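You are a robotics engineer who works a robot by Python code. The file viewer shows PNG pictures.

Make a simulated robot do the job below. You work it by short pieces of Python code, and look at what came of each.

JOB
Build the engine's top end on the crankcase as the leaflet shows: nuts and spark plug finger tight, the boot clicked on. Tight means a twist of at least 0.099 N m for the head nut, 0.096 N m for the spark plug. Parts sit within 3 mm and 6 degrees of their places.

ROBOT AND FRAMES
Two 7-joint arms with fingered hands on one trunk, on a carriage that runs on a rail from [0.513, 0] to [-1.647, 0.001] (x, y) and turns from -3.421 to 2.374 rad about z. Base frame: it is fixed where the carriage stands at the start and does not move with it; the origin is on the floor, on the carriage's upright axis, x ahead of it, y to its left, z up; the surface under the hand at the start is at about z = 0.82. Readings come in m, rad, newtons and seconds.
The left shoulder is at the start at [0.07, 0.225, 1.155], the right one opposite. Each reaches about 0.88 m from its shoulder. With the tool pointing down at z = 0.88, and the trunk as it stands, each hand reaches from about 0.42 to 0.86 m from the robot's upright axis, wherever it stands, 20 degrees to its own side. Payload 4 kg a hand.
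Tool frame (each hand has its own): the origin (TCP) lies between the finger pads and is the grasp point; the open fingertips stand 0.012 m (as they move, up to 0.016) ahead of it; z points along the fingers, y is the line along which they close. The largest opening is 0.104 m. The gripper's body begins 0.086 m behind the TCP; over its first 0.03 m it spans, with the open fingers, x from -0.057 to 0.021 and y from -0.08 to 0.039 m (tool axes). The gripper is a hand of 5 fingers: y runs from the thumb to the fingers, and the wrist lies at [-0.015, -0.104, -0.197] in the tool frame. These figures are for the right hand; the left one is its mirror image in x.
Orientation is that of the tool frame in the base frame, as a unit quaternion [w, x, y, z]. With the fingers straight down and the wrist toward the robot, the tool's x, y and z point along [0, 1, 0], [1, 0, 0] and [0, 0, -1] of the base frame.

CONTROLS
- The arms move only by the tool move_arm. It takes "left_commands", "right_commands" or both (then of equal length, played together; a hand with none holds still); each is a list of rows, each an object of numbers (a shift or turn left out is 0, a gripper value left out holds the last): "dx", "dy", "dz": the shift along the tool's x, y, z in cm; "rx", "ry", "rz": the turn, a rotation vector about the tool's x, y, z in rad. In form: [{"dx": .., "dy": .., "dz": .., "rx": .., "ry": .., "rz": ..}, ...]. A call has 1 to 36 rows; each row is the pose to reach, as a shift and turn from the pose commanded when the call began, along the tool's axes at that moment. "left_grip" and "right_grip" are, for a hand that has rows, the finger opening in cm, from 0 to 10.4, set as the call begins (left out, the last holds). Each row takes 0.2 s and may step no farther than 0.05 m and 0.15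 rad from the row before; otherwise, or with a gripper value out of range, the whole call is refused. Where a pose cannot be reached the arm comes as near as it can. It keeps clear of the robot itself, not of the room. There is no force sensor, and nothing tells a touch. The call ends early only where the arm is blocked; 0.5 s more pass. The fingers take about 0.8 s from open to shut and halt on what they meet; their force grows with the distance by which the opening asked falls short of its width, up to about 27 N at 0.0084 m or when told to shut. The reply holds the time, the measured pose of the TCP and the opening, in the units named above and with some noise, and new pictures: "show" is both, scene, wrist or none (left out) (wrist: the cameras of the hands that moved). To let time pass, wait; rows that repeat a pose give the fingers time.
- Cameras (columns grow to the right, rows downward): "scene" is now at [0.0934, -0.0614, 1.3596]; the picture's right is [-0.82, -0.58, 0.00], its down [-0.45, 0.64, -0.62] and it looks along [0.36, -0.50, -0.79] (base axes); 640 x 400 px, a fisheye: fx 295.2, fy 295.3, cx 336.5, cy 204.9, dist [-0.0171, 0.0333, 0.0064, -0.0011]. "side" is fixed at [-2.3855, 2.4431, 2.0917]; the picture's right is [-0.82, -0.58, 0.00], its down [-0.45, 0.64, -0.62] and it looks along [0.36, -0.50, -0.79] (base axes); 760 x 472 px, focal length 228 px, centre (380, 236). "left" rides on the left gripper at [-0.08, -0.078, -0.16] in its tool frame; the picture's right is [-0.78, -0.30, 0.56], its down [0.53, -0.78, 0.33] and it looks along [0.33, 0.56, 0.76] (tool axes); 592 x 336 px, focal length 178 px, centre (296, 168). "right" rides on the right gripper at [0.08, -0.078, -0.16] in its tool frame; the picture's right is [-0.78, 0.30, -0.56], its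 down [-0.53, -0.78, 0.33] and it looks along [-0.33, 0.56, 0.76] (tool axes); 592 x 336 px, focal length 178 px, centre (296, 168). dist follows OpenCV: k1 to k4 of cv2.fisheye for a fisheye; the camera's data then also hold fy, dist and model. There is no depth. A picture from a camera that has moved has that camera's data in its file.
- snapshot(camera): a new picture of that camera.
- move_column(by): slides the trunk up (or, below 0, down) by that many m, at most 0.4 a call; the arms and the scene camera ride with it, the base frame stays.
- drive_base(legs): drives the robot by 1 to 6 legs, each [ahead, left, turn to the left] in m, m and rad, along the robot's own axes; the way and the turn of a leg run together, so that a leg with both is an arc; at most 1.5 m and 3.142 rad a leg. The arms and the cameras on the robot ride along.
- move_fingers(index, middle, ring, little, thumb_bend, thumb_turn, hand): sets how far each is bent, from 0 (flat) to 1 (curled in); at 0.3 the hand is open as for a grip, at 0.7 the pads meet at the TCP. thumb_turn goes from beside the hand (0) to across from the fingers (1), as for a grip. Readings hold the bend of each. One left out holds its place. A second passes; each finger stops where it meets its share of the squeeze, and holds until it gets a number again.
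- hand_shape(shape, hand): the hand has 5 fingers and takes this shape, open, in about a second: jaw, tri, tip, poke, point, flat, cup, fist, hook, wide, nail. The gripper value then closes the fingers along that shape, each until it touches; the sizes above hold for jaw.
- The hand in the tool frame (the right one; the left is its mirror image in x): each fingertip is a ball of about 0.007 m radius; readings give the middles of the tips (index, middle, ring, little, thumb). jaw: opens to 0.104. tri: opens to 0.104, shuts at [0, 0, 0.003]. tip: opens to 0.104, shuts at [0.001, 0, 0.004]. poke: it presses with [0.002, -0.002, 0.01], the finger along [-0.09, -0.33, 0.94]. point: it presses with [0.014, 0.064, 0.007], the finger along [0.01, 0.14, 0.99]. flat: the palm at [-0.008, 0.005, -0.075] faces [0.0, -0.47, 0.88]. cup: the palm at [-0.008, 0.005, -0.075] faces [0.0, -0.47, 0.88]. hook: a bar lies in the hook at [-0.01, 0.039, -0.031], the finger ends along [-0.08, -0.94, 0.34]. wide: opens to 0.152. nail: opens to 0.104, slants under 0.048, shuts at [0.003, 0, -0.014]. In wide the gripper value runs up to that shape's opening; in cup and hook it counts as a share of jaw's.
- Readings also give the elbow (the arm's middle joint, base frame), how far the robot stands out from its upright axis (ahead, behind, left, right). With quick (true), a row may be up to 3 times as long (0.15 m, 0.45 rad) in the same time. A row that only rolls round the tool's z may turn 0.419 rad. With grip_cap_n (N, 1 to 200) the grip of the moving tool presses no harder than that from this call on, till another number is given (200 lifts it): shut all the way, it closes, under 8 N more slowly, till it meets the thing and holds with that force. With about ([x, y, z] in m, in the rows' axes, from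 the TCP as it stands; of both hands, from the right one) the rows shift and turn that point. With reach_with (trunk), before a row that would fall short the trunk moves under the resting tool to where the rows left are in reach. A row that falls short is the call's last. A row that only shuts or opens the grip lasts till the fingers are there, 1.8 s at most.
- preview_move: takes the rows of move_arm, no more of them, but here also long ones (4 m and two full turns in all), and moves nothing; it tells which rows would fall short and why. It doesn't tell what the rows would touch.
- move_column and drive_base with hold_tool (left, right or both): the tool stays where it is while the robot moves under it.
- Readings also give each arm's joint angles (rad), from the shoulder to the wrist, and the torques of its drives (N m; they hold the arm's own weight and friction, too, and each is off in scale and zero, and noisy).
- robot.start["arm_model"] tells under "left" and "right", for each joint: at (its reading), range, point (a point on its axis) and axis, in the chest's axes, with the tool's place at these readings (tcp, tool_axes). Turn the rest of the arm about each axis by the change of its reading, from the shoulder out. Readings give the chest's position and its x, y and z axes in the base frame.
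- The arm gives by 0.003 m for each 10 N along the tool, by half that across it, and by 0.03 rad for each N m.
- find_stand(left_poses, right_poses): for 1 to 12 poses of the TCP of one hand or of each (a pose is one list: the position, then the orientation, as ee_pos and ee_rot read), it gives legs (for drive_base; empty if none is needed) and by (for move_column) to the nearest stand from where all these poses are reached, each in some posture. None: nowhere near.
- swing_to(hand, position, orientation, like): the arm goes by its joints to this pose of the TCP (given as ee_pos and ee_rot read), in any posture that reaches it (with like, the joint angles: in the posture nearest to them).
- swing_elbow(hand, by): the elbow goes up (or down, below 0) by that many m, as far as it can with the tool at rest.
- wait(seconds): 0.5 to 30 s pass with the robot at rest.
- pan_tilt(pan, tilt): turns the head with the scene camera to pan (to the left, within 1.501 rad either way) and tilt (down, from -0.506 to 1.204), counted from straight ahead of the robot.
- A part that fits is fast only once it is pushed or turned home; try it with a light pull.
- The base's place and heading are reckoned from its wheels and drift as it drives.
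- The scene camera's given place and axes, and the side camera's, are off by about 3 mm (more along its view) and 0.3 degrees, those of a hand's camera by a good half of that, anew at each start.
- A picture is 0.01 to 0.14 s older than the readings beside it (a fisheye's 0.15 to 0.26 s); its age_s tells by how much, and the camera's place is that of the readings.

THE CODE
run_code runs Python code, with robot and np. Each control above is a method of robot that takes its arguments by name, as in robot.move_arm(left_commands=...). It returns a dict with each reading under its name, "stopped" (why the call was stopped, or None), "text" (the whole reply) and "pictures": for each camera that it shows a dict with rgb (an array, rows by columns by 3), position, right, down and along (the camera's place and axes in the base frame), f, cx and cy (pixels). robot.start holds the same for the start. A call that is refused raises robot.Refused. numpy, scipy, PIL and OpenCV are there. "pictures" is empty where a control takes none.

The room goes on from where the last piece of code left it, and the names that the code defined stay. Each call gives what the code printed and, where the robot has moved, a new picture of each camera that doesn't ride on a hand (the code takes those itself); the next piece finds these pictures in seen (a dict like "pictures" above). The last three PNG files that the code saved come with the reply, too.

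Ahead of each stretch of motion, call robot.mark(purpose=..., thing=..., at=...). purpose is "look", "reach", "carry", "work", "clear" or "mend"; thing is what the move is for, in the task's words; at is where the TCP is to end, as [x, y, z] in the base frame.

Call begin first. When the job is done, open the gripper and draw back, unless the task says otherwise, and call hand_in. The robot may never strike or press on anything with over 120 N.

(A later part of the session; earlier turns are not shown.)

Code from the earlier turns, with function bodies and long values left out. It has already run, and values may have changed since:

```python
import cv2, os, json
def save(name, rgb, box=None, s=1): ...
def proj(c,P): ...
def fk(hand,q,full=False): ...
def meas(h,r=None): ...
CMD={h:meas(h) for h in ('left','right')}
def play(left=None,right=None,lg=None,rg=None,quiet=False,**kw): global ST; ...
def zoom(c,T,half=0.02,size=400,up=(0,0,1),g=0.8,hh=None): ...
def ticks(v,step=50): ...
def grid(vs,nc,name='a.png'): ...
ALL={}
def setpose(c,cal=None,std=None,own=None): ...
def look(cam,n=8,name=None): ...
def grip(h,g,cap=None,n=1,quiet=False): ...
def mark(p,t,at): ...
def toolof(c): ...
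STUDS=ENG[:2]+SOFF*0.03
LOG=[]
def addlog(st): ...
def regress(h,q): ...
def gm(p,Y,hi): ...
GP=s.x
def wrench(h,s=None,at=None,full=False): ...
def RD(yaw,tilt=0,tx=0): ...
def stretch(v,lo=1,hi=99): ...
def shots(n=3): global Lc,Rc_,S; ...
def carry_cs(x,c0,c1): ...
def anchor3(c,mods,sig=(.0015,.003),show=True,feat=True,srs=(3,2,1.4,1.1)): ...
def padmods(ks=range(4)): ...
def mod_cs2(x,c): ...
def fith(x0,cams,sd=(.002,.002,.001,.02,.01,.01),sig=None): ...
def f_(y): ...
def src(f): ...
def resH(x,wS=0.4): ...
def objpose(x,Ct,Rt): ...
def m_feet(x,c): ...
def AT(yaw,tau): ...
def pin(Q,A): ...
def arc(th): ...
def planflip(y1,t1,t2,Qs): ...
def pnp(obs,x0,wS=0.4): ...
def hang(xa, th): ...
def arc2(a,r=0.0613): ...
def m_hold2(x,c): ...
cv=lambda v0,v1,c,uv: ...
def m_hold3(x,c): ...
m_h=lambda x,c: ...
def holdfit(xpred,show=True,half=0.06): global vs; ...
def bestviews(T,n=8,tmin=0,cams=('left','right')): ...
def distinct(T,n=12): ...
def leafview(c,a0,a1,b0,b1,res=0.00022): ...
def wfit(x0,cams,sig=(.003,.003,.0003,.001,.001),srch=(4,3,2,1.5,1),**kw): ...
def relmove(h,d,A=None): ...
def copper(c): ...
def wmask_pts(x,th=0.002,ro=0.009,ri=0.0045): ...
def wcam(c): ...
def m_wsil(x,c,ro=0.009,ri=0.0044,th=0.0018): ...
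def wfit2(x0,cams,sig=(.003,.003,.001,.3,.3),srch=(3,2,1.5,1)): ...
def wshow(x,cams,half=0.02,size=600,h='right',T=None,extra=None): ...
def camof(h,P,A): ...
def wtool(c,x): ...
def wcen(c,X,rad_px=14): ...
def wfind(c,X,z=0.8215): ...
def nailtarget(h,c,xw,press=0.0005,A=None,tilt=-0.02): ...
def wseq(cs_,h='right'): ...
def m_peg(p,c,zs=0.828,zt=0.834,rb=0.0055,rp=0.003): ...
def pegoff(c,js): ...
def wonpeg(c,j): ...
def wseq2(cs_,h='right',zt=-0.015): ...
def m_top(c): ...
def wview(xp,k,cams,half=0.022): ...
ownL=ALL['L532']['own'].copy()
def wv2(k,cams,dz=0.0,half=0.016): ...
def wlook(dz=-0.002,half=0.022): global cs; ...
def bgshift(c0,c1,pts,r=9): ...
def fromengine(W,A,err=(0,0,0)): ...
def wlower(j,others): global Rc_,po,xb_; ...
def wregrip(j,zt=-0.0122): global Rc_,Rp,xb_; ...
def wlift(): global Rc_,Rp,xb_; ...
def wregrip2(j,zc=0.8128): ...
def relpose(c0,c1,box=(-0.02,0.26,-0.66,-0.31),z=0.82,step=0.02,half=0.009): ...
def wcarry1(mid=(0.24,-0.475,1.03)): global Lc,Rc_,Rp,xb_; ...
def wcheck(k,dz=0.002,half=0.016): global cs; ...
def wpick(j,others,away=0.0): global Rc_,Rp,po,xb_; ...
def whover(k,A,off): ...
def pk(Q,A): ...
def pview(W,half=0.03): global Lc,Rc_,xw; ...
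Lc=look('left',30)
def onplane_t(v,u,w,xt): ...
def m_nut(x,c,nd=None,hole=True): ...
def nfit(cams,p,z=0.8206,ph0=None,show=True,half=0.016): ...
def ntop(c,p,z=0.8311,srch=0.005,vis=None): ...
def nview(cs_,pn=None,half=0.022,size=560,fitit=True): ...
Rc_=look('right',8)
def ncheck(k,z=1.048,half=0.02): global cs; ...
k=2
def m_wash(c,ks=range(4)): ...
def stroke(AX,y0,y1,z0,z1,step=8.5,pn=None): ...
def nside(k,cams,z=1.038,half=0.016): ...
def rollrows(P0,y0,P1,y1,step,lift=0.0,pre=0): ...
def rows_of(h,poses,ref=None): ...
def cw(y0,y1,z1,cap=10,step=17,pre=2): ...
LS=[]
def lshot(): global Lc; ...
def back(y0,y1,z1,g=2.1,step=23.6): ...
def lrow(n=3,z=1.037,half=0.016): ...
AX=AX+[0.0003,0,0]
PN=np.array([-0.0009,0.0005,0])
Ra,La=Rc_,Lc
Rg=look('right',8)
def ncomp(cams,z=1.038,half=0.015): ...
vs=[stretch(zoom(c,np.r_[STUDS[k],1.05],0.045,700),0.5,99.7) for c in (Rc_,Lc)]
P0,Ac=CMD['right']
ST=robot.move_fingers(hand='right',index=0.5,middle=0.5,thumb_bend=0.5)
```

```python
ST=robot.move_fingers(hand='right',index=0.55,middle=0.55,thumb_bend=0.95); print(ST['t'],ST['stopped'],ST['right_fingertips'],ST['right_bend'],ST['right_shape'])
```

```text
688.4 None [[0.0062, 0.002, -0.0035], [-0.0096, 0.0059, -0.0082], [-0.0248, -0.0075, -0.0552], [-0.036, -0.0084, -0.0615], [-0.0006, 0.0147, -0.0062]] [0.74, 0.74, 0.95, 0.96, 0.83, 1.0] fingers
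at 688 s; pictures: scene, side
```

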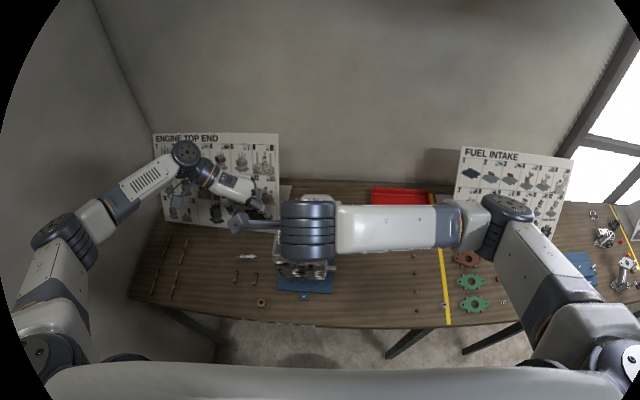

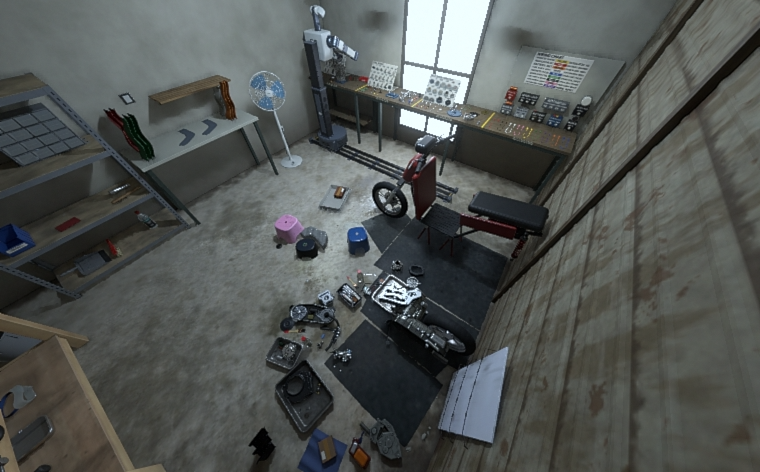

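```python
ST=robot.move_fingers(hand='right',index=0.45,middle=0.9,thumb_bend=0.6); print(ST['t'],ST['stopped'],ST['right_fingertips'],ST['right_bend'],ST['right_shape'])
Lc=look('left',8); Rc_=look('right',8); P,A=meas('right')
vs=[stretch(zoom(c,P+[0,0,0.012],0.04,600),0.5,99.7) for c in (Rc_,Lc)]; grid(vs,2,'a.png')
```

```text
689.6 None [[0.0052, -0.0023, -0.005], [-0.0109, -0.0052, -0.014], [-0.0248, -0.0075, -0.0552], [-0.036, -0.0084, -0.0615], [-0.0011, 0.0076, -0.0062]] [0.75, 0.78, 0.95, 0.96, 0.79, 1.0] fingers
at 690 s; pictures: scene, side, a.png
```

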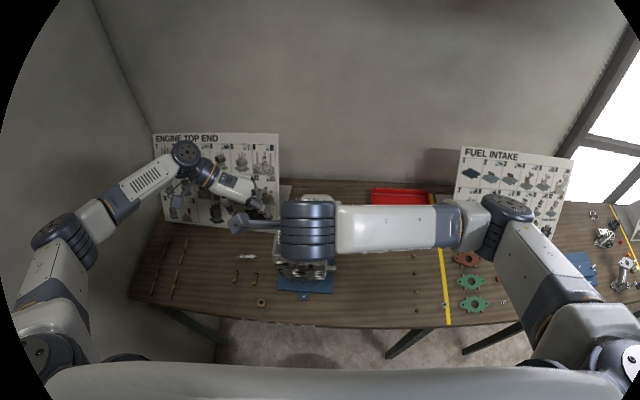

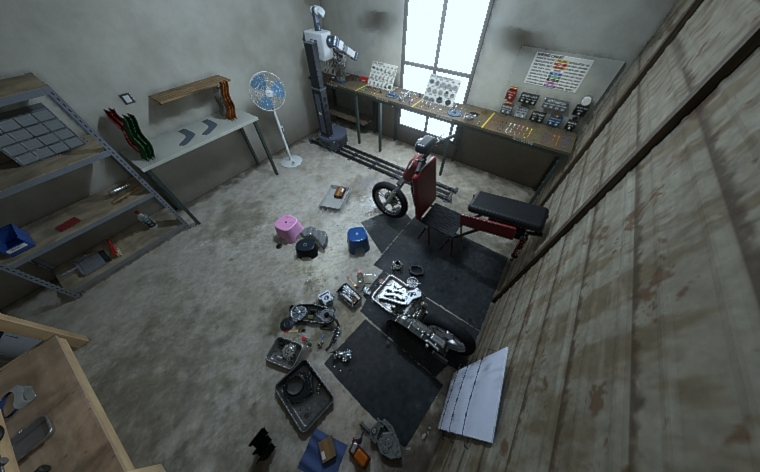

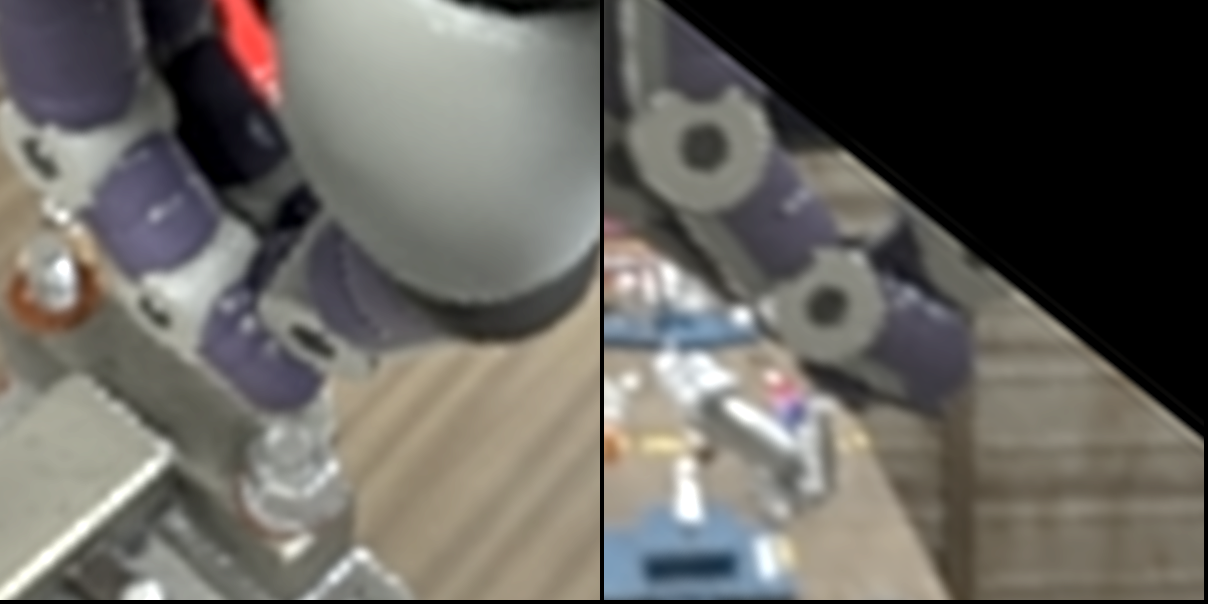

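```python
ST=robot.move_fingers(hand='right',index=0.85,middle=0.85); print(ST['t'],ST['stopped'],ST['right_fingertips'],ST['right_bend'])
t=np.array(ST['right_fingertips'])
if t[0,2]<t[4,2]-0.006 and t[1,2]<t[4,2]-0.006:
    ST=robot.move_fingers(hand='right',thumb_bend=0.5); print(ST['t'],ST['stopped'],ST['right_fingertips'],ST['right_bend'])
```

```text
690.5 None [[0.0053, -0.0083, -0.0087], [-0.0103, -0.0067, -0.0143], [-0.0248, -0.0075, -0.0552], [-0.036, -0.0084, -0.0615], [-0.0014, 0.0041, -0.0065]] [0.77, 0.79, 0.95, 0.96, 0.79, 1.0]
at 691 s; pictures: scene, side
```

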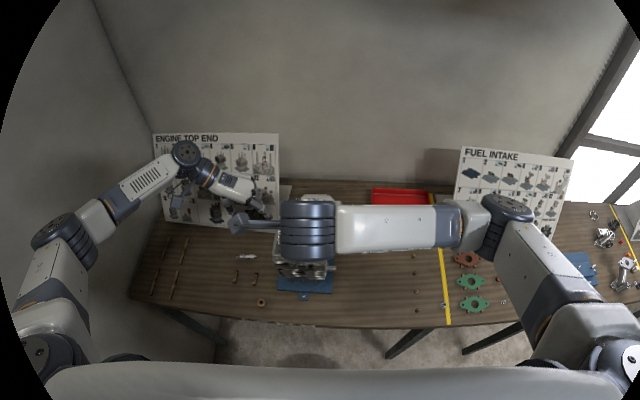

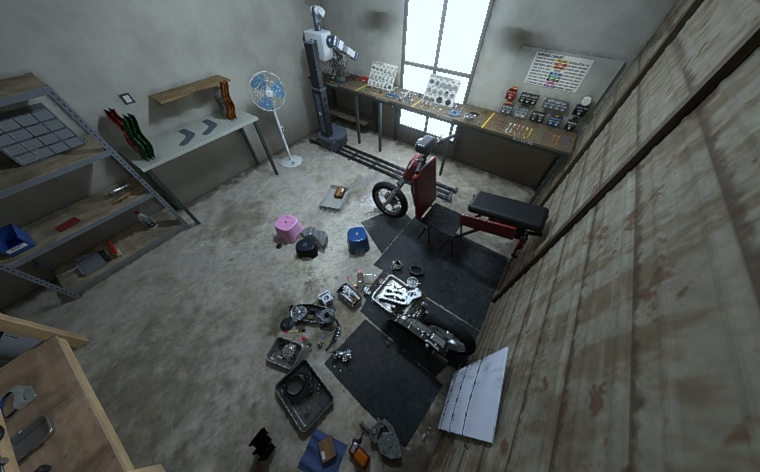

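```python
ST=robot.hand_shape(shape='point',hand='right'); print(ST['t'],ST['stopped'],ST['right_fingertips'],ST['right_bend'])
Lc=look('left',8); Rc_=look('right',8); P,A=meas('right')
vs=[stretch(zoom(c,P+[0,0,0.012],0.07,600),0.5,99.7) for c in (Rc_,Lc)]; grid(vs,2,'a.png')
```

```text
692.1 None [[0.0194, 0.0572, -0.0014], [-0.0088, -0.0075, -0.0553], [-0.025, -0.0108, -0.0573], [-0.0381, -0.0112, -0.0622], [0.0157, 0.0319, -0.0254]] [0.33, 0.98, 0.96, 0.97, 1.0, 0.62]
at 692 s; pictures: scene, side, a.png
```

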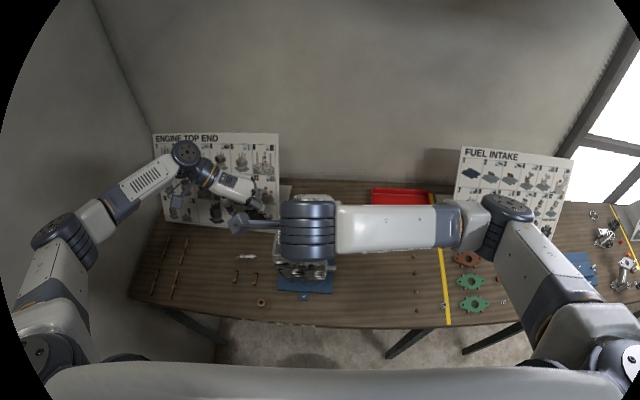

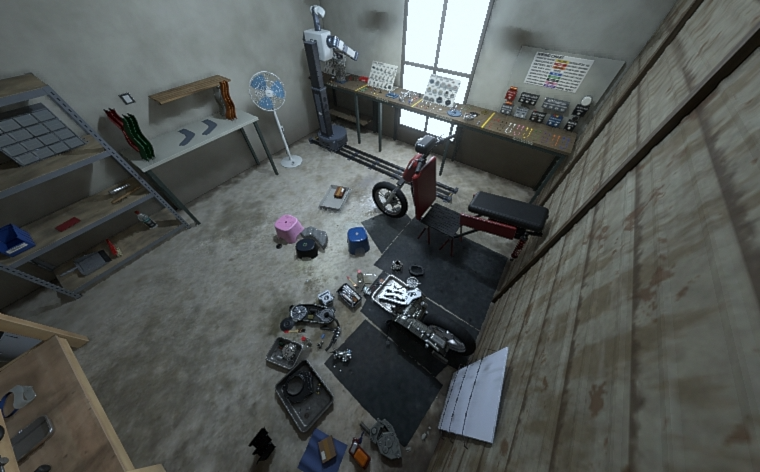

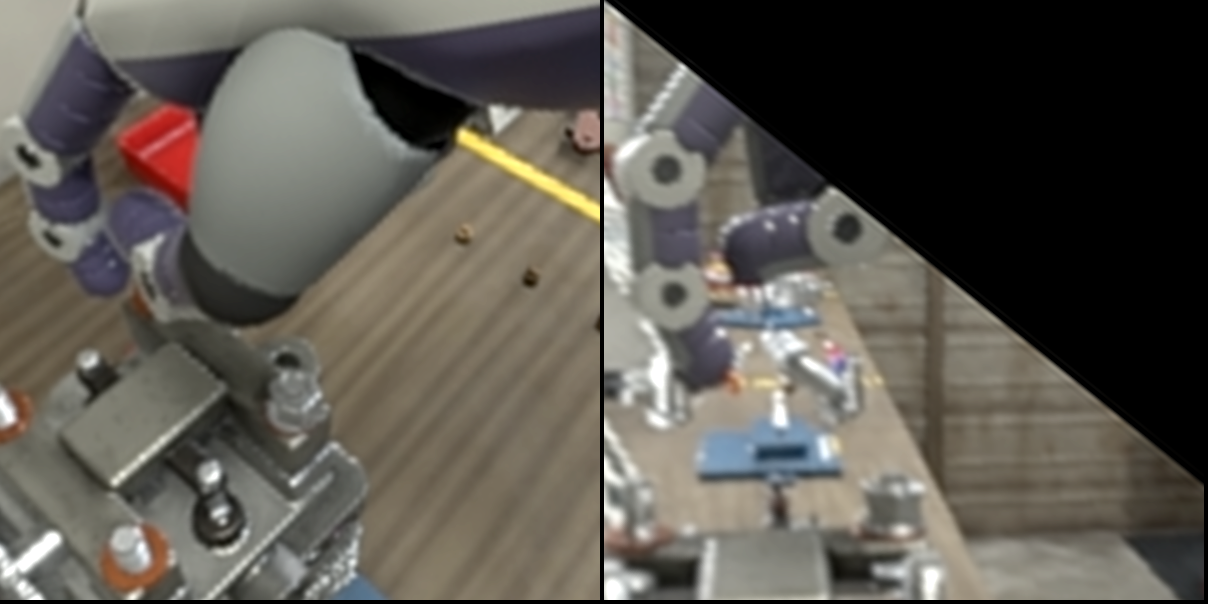

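```python
ST=robot.hand_shape(shape='tri',hand='right'); print(ST['t'],ST['stopped'],ST['right_fingertips'])
La=lshot()
atn=lambda y,z:(np.r_[AX[:2],z]-RD(y)@PN,RD(y))
P0,Ac=CMD['right']
pr=[atn(-90+120*s,P0[2]-0.0019*i) for i,s in enumerate([0.06,0.18,0.34,0.5,0.66,0.82,0.94,1.0])]+[atn(30,1.054),atn(30,1.046),atn(30,1.0402)]
pr[0]=(P0,RD(-83))
mark('reach','head nut',pr[-1][0])
r=play(right=pr,rg=2.1,grip_cap_n=14); W0=wrench('right',full=True)
cs=shots(10); Lc['own']=ownL.copy(); setpose(Lc); anchor3(Rc_,m_top(Rc_)+m_wash(Rc_)); Ra=Rc_; vs=nside(k,(Rc_,Lc),1.038,0.024); print(ST['right_fingertips'])
```

```text
693.0 None [[0.0085, 0.058, 0.0035], [-0.0089, 0.0563, 0.0045], [-0.025, -0.0066, -0.0564], [-0.0359, -0.0092, -0.0621], [0.0006, -0.0563, 0.0033]]
t 695.8 stopped: None
  right [ 0.3273 -0.4209  1.0395] err [-0.5 -1.8 -0.7] [-0.1  0.1 -0. ] gap 0.0186 F [ 0.1  0.1 -0.4] q [1.24, 0.41, -1.57, 1.67, 1.77, -1.04, -0.95]
  anchor R743 1 173 [ 0.2 -1.  -3.5  2.5  0.5 -0.6]
[[0.0078, 0.0166, 0.0053], [-0.0091, 0.0171, 0.0033], [-0.025, -0.0066, -0.0564], [-0.0357, -0.0081, -0.0621], [0.0002, -0.0182, 0.003]]
at 696 s; pictures: scene, side, a.png
```

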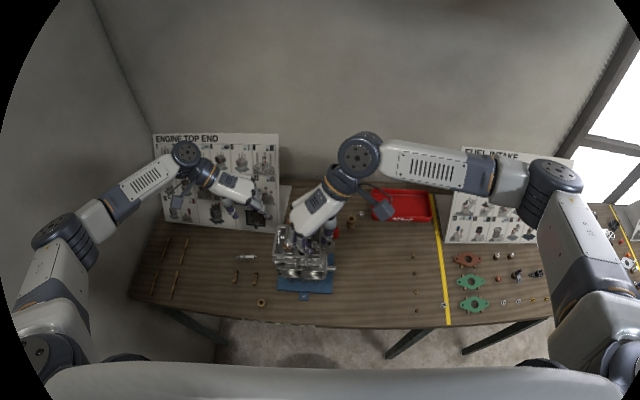

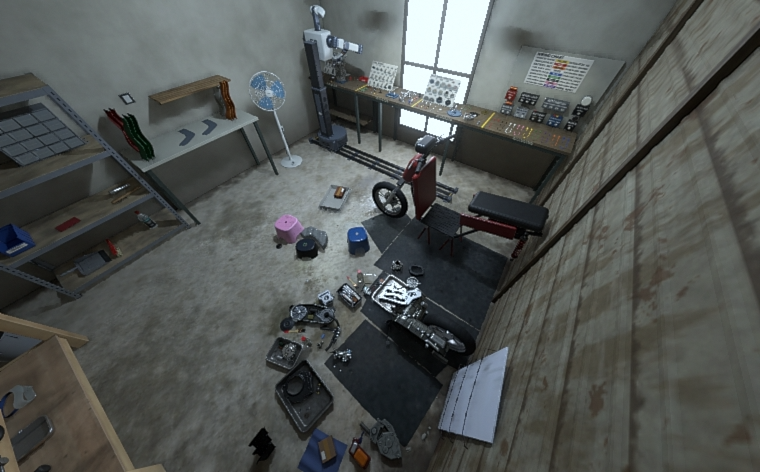

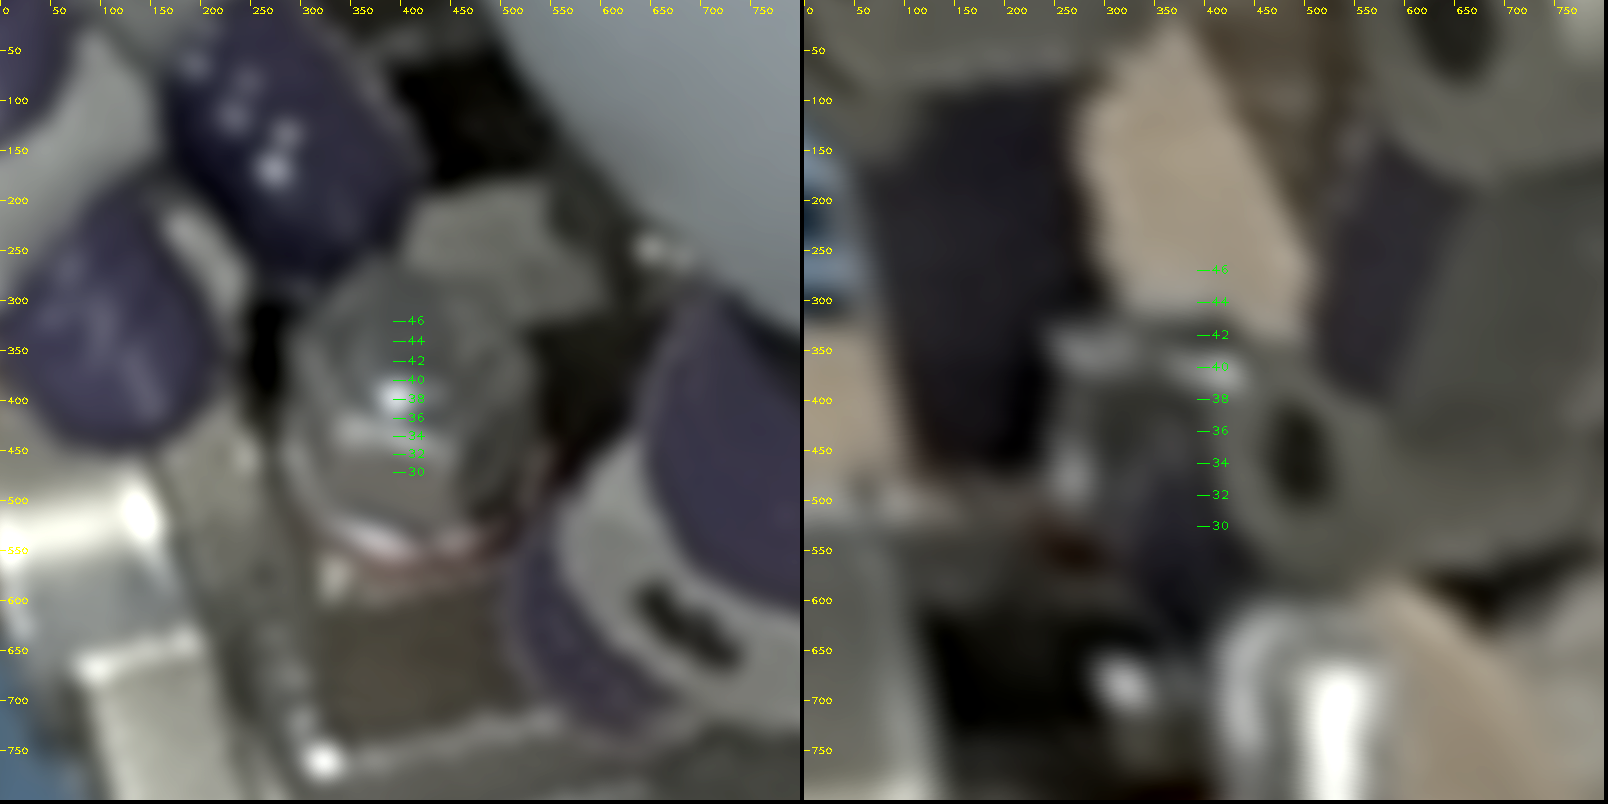

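```python
def release(zup=0.016,g=2.1):
    P0,Ac=CMD['right']; return play(right=[(P0+[0,0,0.002],Ac),(P0+[0,0,0.008],Ac),(P0+[0,0,zup],Ac)],rg=g,quiet=True)
r=cw(30,-60,1.0398,cap=14,step=9,pre=3); Rg=look('right',6); Lg=lshot(); print(r['right_joint torques'],W0.round(2))
r=release(); print(r['t'],r['right_fingertips'],wrench('right',full=True).round(2))
cs=shots(12); Lc['own']=ownL.copy(); setpose(Lc); anchor3(Rc_,m_top(Rc_)+m_wash(Rc_))
ncomp([Ra,Rg,Rc_,La,Lg,Lc])
```

```text
t 699.6 stopped: None
  right [ 0.3285 -0.4151  1.0471] err [-0.7  3.7  7.3] [-0.4 -0.2  0. ] gap 0.0012 F [  4.1  -5.9 -14.5] q [1.05, 0.4, -1.52, 2.11, 0.48, -1.43, 1.2]
   tips [[5.4, -3.5, -0.3], [-8.6, 9.7, 4.3], [-6.5, -2.1, -0.1]] W [  2.71  -4.53 -14.92  -0.38  -0.33  -0.11]
[9.74, 1.58, 3.59, 0.72, -0.66, 0.14, 0.22] [-0.83  1.74  0.04 -0.46 -0.09 -0.29]
700.6 [[0.0085, 0.0178, 0.004], [-0.0089, 0.018, 0.0039], [-0.0247, -0.0071, -0.0566], [-0.0356, -0.0089, -0.0622], [0.0002, -0.0198, 0.0026]] [ 0.11  0.19  0.21 -0.03  0.09 -0.02]
  anchor R749 16 201 [-1.1  0.3 -0.3  4.3 -1.5  3.2]
at 701 s; pictures: scene, side, a.png
```

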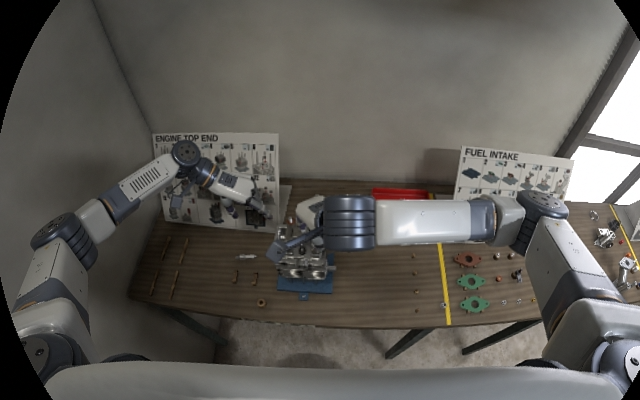

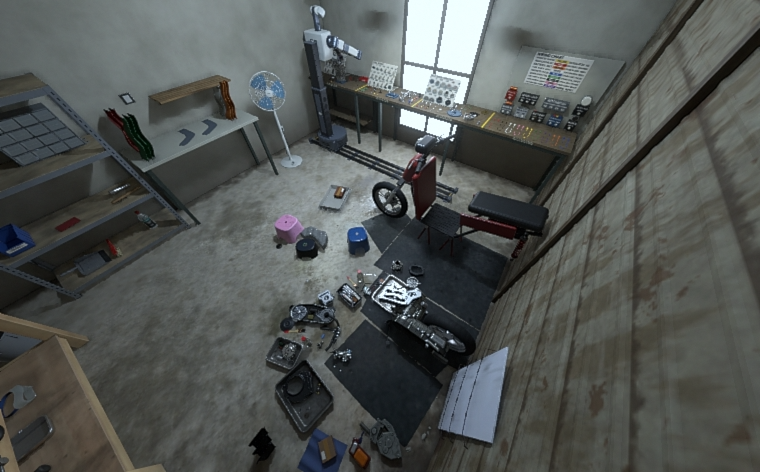

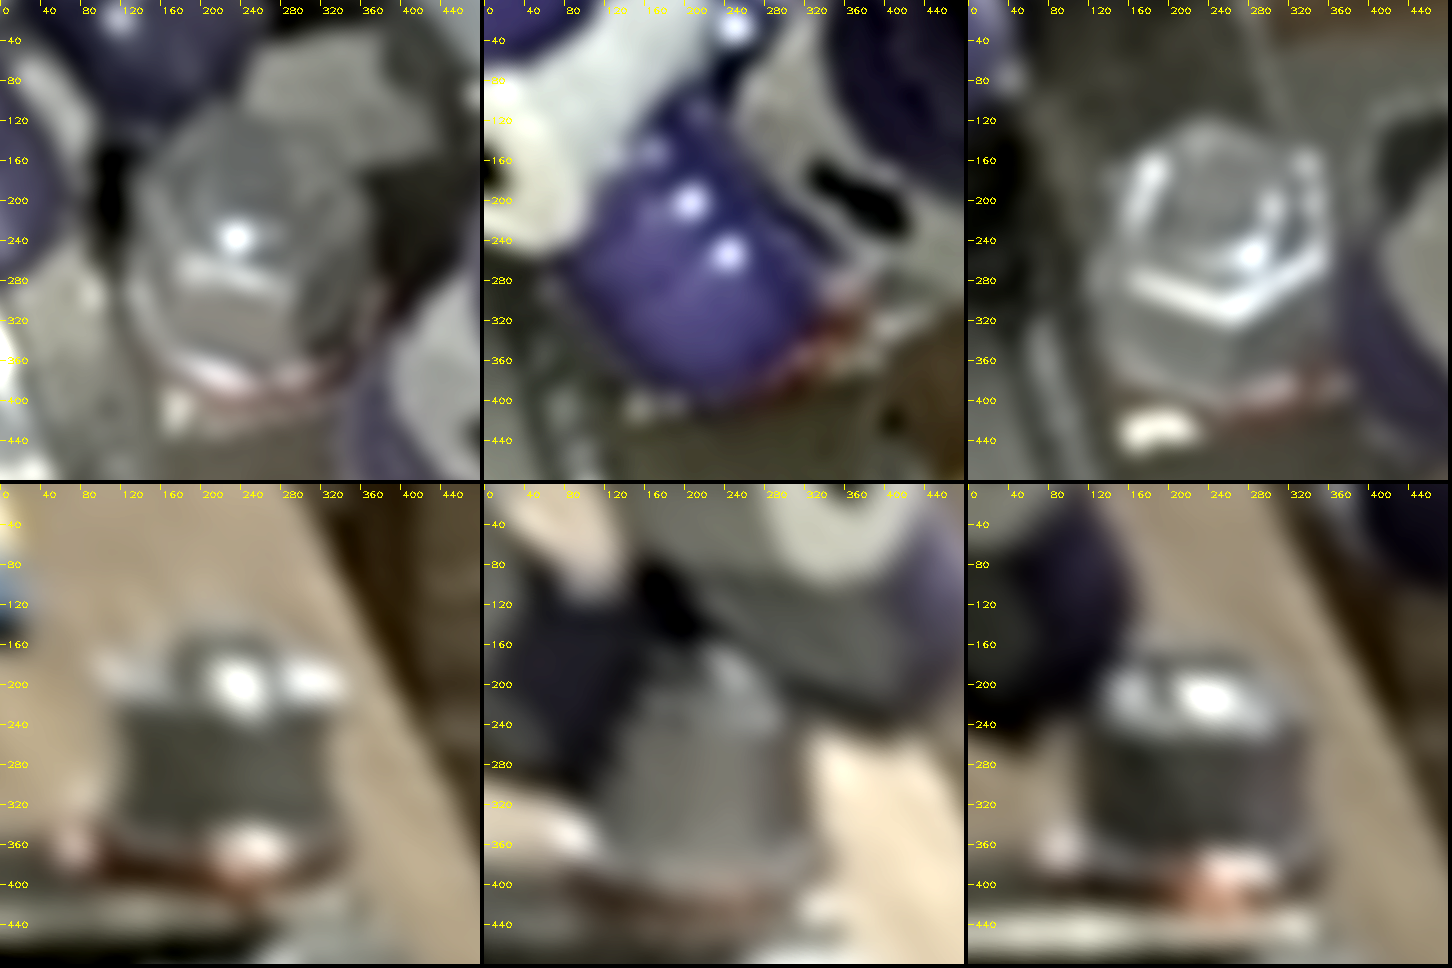

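```python
Ra,La=Rc_,Lc
P0,Ac=CMD['right']
pr=[atn(-60+109*s,P0[2]-0.0009*i) for i,s in enumerate([0.06,0.2,0.38,0.56,0.74,0.9,1.0])]+[atn(49,1.045),atn(49,1.0410)]
mark('reach','head nut',pr[-1][0])
r=play(right=pr,rg=2.0); Rb=look('right',8); print(wrench('right',full=True).round(2))
r=grip('right',0,cap=12); W0=wrench('right',full=True); print(W0.round(2)); Rg0=look('right',8)
r=cw(49,21,1.0410,cap=12,step=7,pre=0); Rg=look('right',8); Lg=lshot()
def tview(cams,half=0.022,size=560):
    vs=[]
    for c in cams:
        P,A=toolof(c); v=stretch(zoom(c,P+A@np.array([0,0,0.003]),half,size),0.5,99.7); ticks(v,40); vs.append(v)
    grid(vs,len(vs),'a.png')
tview([Rb,Rg0,Rg])
```

```text
t 703.0 stopped: None
  right [ 0.3268 -0.42    1.041 ] err [-0.8 -0.6  0. ] [0. 0. 0.] gap 0.0192 F [-0.   0.1 -0.3] q [1.27, 0.32, -1.58, 1.53, 1.91, -1.24, -1.3]
[-1.25  1.91  0.14 -0.47 -0.18 -0.29]
t 704.2 stopped: None
  right [ 0.3255 -0.4194  1.0439] err [-2.1  0.   2.9] [-0.2 -0.2 -0.1] gap 0.0066 F [ 1.9  1.7 -7.4] q [1.27, 0.32, -1.58, 1.53, 1.91, -1.24, -1.3]
   tips [[0.009, 0.0037, 0.0029], [-0.0091, 0.0091, 0.0028], [-0.025, -0.0075, -0.0565], [-0.036, -0.0087, -0.0621], [0.0002, -0.0092, 0.0021]]
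[-0.82  3.89 -6.84 -0.45 -0.6  -0.32]
t 705.7 stopped: None
  right [ 0.3225 -0.4207  1.0465] err [-5.4 -1.7  5.5] [-0.2  0.1  0. ] gap 0.0015 F [  8.9   1.8 -13.3] q [1.3, 0.45, -1.63, 1.75, 1.72, -0.93, -0.75]
   tips [[8.1, 0.8, 2.5], [-9.0, 9.8, 5.6], [-2.0, -0.5, -0.3]] W [  6.21   3.68 -13.21  -0.37  -0.61  -0.35]
at 706 s; pictures: scene, side, a.png
```

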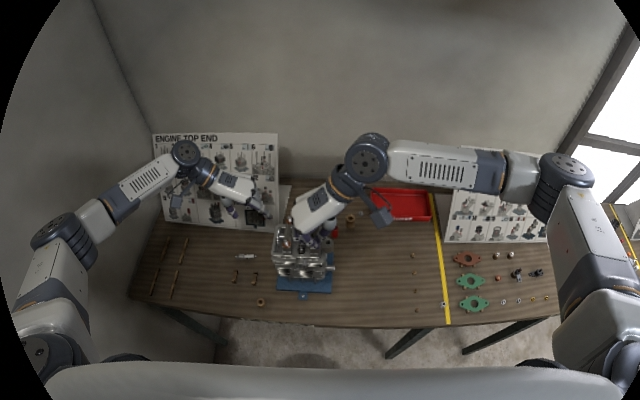

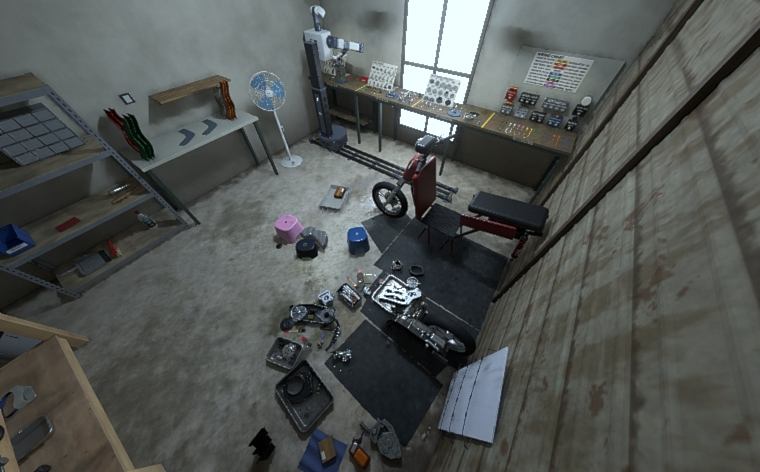

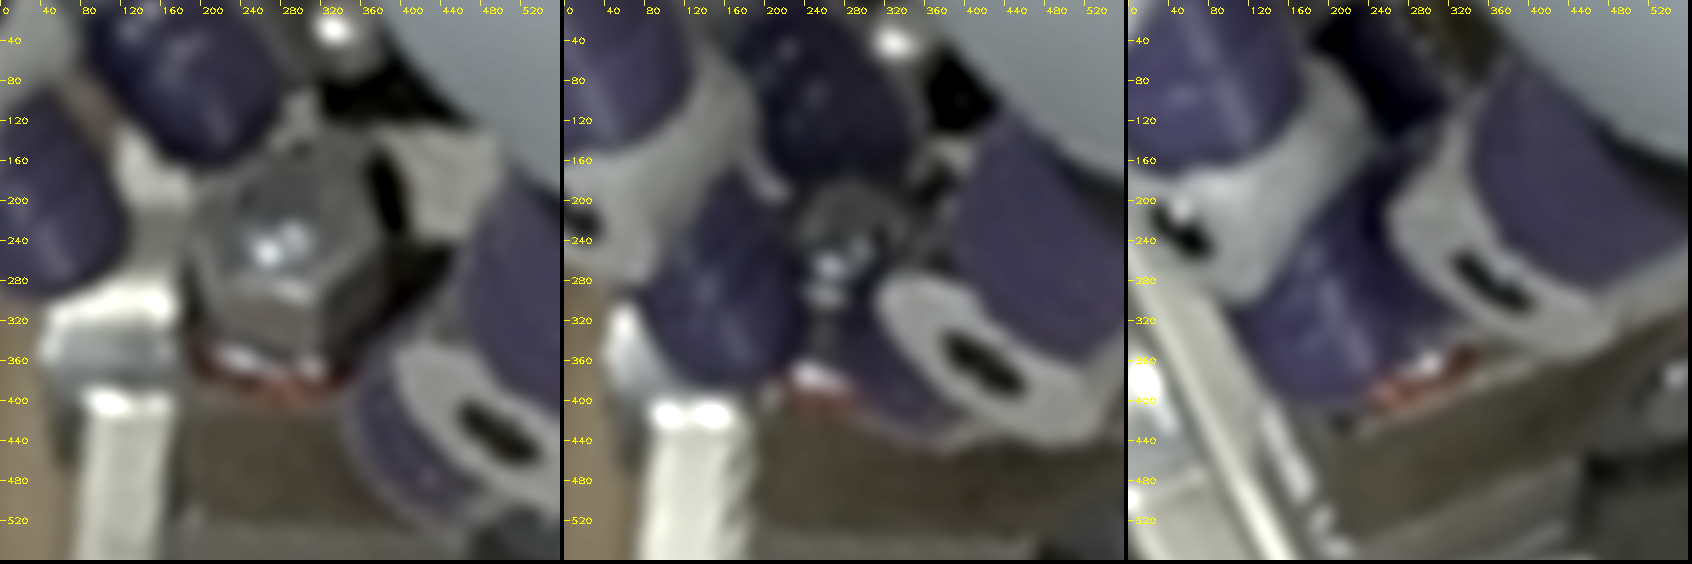

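```python
Lg=LS[-1]
mark('mend','head nut',CMD['right'][0]+[0,0,0.014])
r=release(0.014); print(r['t'],r['right_fingertips'])
cs=shots(12); Lc['own']=ownL.copy(); setpose(Lc); anchor3(Rc_,m_top(Rc_)+m_wash(Rc_))
ncomp([Ra,Rb,Rc_,La,Lg,Lc])
```

```text
706.8 [[0.0095, 0.018, 0.0048], [-0.0091, 0.0178, 0.0038], [-0.0248, -0.0064, -0.0549], [-0.0355, -0.0076, -0.0619], [0.0003, -0.0194, 0.0029]]
  anchor R757 1 129 [-2.2  3.3  4.4 -2.2 -0.3 -6.1]
at 707 s; pictures: scene, side, a.png
```

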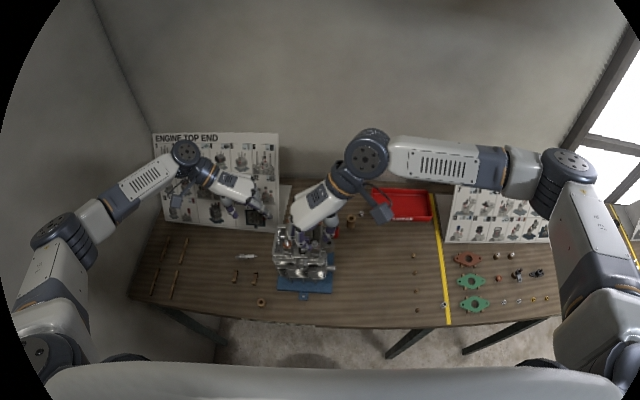

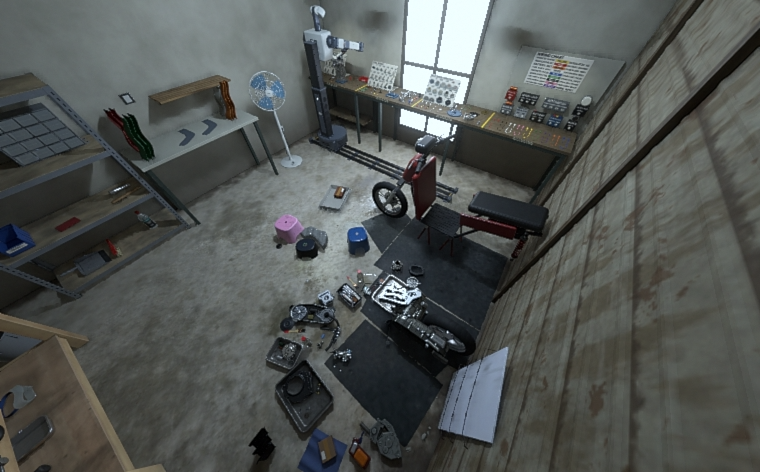

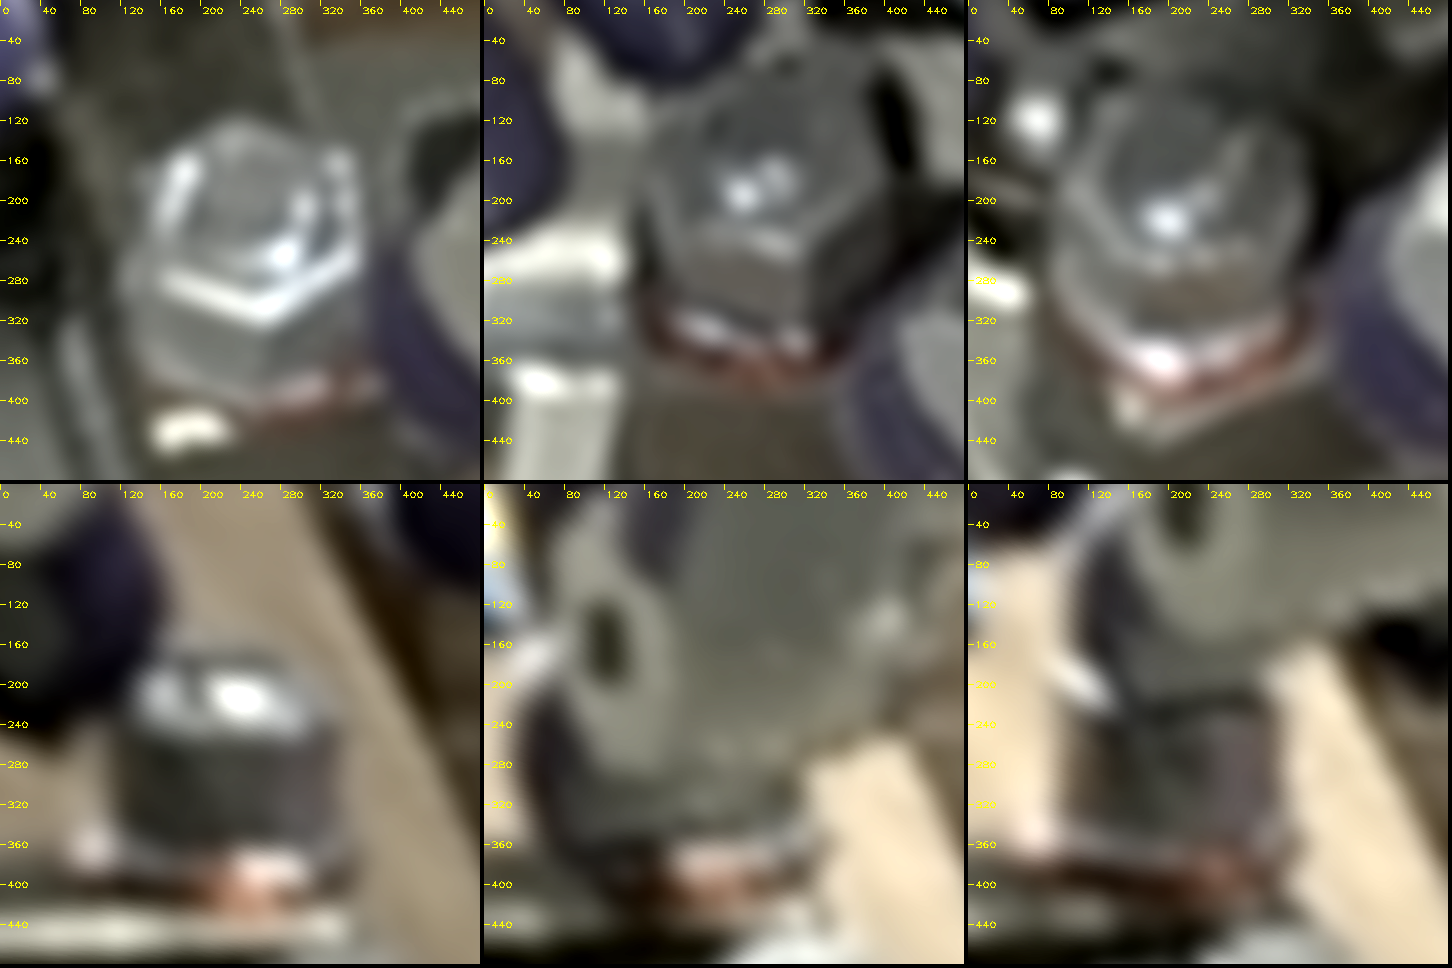

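```python
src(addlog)
L_=[l for l in LOG if l['t']>565]; print(len(L_))
T=np.array([l['left_joint torques'] for l in L_]); print('left at rest sd',T.std(0).round(3))
Wl=np.array([wrench('left',l,full=True) for l in L_]); print('left wrench sd',Wl.std(0).round(3))
for l in L_:
    if l['t']>609:
        P,A=meas('right',l); print(l['t'],round(np.degrees(np.arctan2(A[1,1],A[0,1]))),l['right_finger_gap'],(np.array(l['right_joint torques'])-gm(GP,regress('right',l['right_joint angles']),1)).round(2),wrench('right',l,full=True).round(2))
q=ST['right_joint angles']; T_,A_,P_,X_=fk('right',q,True); print('axes in tool',(X_@A_).round(2)[4:],'points',((P_-T_)@A_).round(3)[4:])
```

```text
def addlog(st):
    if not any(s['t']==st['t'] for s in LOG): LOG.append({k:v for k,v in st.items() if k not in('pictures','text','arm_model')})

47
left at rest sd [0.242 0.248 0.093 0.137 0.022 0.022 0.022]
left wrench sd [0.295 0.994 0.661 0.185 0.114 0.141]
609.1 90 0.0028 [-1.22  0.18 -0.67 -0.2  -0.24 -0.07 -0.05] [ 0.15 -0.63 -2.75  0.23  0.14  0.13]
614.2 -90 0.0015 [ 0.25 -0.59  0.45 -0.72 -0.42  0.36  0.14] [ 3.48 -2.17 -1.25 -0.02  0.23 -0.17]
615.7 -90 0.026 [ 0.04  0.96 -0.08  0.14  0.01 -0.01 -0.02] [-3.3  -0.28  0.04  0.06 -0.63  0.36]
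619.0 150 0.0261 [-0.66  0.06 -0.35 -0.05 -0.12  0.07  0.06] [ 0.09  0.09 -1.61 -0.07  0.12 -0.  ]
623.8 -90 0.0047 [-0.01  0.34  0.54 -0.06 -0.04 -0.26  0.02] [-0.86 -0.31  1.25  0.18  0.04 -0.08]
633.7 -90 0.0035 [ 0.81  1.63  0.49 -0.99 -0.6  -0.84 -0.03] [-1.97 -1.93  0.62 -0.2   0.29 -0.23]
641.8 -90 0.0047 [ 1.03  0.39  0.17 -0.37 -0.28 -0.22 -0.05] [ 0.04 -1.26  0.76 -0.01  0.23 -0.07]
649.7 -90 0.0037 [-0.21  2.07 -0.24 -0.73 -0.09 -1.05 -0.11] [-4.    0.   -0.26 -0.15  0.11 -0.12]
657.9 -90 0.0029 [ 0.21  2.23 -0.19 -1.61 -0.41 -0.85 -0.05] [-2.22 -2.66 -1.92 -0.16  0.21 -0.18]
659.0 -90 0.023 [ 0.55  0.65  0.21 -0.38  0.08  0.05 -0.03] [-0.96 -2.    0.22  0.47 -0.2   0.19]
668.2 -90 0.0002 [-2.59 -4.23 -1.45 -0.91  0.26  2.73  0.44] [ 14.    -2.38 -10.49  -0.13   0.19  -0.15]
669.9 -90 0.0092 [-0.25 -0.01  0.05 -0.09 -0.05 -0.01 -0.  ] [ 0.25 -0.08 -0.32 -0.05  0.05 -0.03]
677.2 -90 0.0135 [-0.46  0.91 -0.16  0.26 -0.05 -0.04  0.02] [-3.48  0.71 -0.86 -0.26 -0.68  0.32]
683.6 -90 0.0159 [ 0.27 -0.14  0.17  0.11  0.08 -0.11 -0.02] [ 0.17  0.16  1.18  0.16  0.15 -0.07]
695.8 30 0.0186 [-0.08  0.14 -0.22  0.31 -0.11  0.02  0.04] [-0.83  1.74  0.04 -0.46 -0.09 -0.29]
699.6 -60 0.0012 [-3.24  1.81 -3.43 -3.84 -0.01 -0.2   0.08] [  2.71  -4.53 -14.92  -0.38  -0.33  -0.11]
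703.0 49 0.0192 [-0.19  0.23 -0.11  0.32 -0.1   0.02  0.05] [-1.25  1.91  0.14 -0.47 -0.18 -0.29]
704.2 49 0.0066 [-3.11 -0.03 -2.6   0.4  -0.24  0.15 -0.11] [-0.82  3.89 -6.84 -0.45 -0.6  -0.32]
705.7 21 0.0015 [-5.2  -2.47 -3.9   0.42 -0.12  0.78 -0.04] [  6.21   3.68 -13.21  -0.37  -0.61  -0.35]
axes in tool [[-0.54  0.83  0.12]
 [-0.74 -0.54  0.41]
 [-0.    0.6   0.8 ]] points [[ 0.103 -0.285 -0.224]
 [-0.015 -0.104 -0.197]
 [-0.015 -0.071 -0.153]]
at 707 s; pictures: none, as the robot has not moved
```

```python
def twist(h,s=None):
    """clockwise torque (seen from above) that the hand puts on the part, from the last joint, friction baseline taken off"""
    s=s or ST; q=s[h+'_joint angles']; d=np.array(s[h+'_joint torques'])-gm(GP,regress(h,q),int(h=='right'))
    T,A,P,X=fk(h,q,True); T=T+A@np.array([0,0,0.004]); J=np.c_[np.cross(X,T-P),X@A[:,2]]; W=np.array([.4,.4,.3,.3,.15,.12,.025])
    d[6]-=0.033*np.sign(X[6]@A[:,2]); w=np.linalg.lstsq(J/W[:,None],d/W,rcond=None)[0]; return np.r_[A.T@w[:3],w[3]]
for l in LOG:
    if l['t']>614 and l['right_finger_gap']<0.008: print(l['t'],twist('right',l).round(3))
Ra=Rc_; P0,Ac=CMD['right']
pr=[atn(29,1.053),atn(37,1.0505),atn(44,1.047),atn(44,1.0436)]
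mark('reach','head nut',pr[-1][0]); r=play(right=pr,rg=1.8,quiet=True); Rb=look('right',6)
def tstate(r): 
    t=np.array(r['right_fingertips'])[[0,1,4]]*1000; w=twist('right',r); print(r['t'],'tips',t.round(1).tolist(),'F_t',w[:3].round(1),'twist',w[3].round(3),'z',r['right_ee_pos'][2]); addlog(r); return t,w
r=grip('right',0,cap=11,quiet=True); t,w=tstate(r); pics=[Rb,look('right',4)]
mark('work','head nut',CMD['right'][0])
if w[2]<4:
    for ys in ([37,30],[23],[16]):
        r=play(right=[atn(y,1.0436) for y in ys],quiet=True); t,w=tstate(r); pics.append(look('right',4))
        if w[2]>6 or t[2,1]>-6: break
r=release(0.012)
cs=shots(10); pics.append(Rc_); tview(pics,0.02,320)
```

```text
614.2 [2.311 2.209 1.187 0.001]
623.8 [-1.131 -0.069 -1.032  0.024]
633.7 [-3.27   2.382 -0.882  0.027]
641.8 [-1.077  1.307 -0.735 -0.087]
649.7 [-4.487  0.345  0.045  0.025]
657.9 [-3.223  2.981  1.721  0.02 ]
668.2 [12.865  2.523 10.322 -0.025]
699.6 [ 0.54   6.512 14.433  0.091]
704.2 [-0.345  2.439  7.325 -0.117]
705.7 [-1.419  8.797 13.402 -0.006]
709.8 tips [[8.6, 6.9, 1.5], [-8.8, 10.8, 4.1], [0.8, -11.5, 2.6]] F_t [ 0.3  2.5 -2. ] twist -0.034 z 1.0427
710.7 tips [[7.9, 4.4, 3.2], [-9.6, 9.1, 2.6], [0.5, -9.4, 2.5]] F_t [ 0.9  2.6 -2.2] twist 0.022 z 1.0432
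711.3 tips [[8.5, 3.8, 2.7], [-9.6, 9.1, 2.6], [-1.6, -8.1, 2.0]] F_t [ 0.   2.6 -1.8] twist 0.046 z 1.0433
712.0 tips [[7.5, 2.3, 3.5], [-10.2, 9.6, 4.4], [2.2, -4.6, 1.3]] F_t [-0.5  1.9  2.1] twist -0.04 z 1.0457
at 714 s; pictures: scene, side, a.png
```

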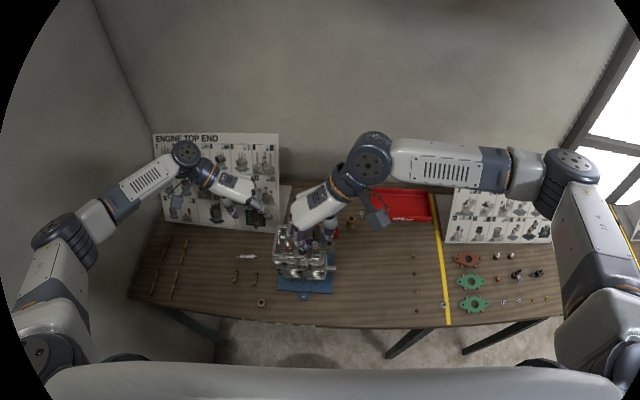

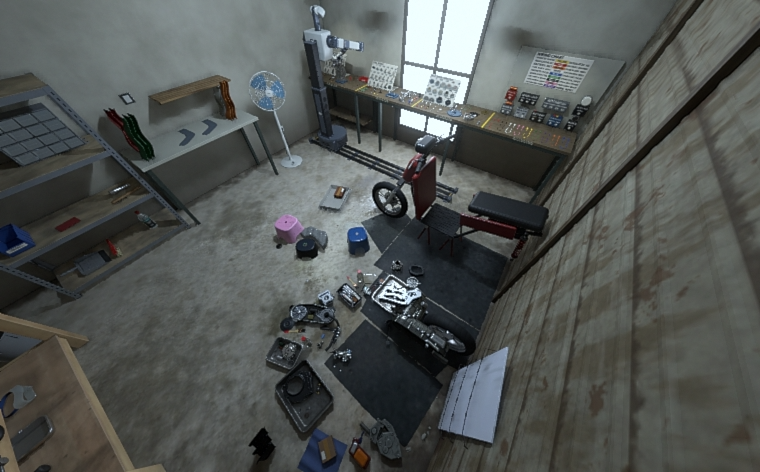

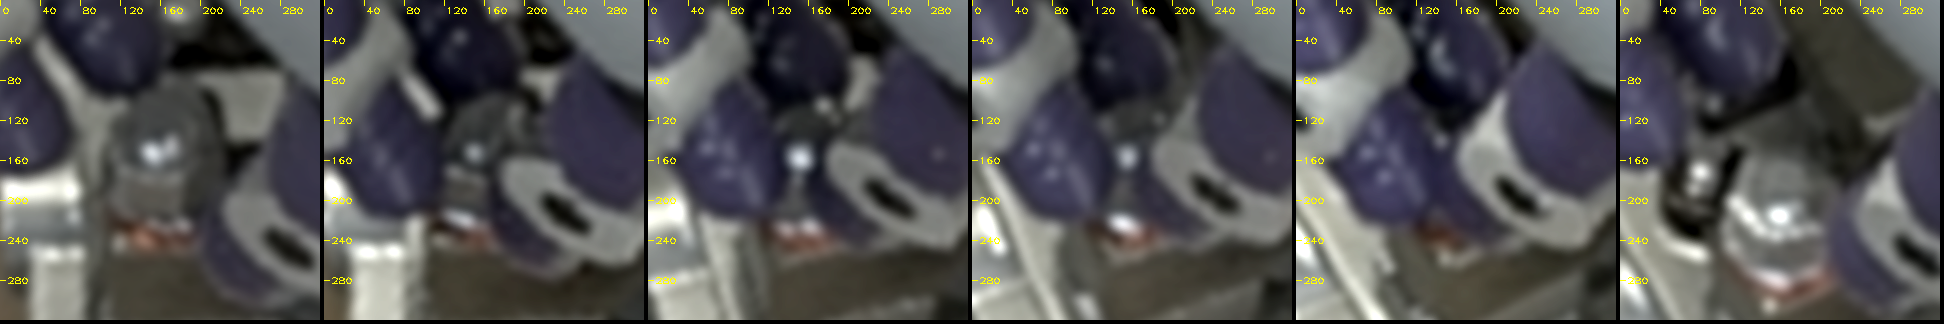

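```python
def rectop(c,C,z,half=0.012,n=480):
    g=np.linspace(-half,half,n); X,Y=np.meshgrid(C[0]+g,C[1]-g); uv=proj(c,np.dstack([X,Y,np.full_like(X,z)])).astype(np.float32)
    im=np.clip(cv2.remap(np.asarray(c['rgb'],np.float32),uv[...,0],uv[...,1],cv2.INTER_LANCZOS4),0,255).mean(2); lo,hi=np.percentile(im,[1,96])
    return np.dstack([np.clip((im-lo)/(hi-lo),0,1)*255]*3).astype(np.uint8).copy()
Rn=look('right',30); anchor3(Rn,m_top(Rn)+m_wash(Rn))
names=[n_ for n_,c in ALL.items() if c.get('cam')=='right' and 'st' in c and c['st']['t']>658 and c['st']['right_finger_gap']>0.017]
print([(n_,ALL[n_]['st']['t']) for n_ in names])
ims=[]
for n_ in names:
    c=ALL[n_]; anchor3(c,m_top(c)+m_wash(c),show=False); im=rectop(c,STUDS[k],1.0405,n=400); cv2.putText(im,'%s %.0f'%(n_,c['st']['t']),(5,15),cv2.FONT_HERSHEY_PLAIN,1.2,(0,255,0),1); ims.append(im)
while len(ims)%5: ims.append(np.zeros_like(ims[0]))
save('a.png',np.vstack([np.hstack(ims[i:i+5]) for i in range(0,len(ims),5)]))
```

```text
anchor R767 1 131 [ 1.5 -1.8 -2.   2.6  1.5  6. ]
[('R724', 659.0), ('R738', 692.1), ('R743', 695.8), ('R749', 700.6), ('R750', 703.0), ('R757', 706.8), ('R766', 713.6), ('R767', 713.6)]
at 714 s; pictures: a.png
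```

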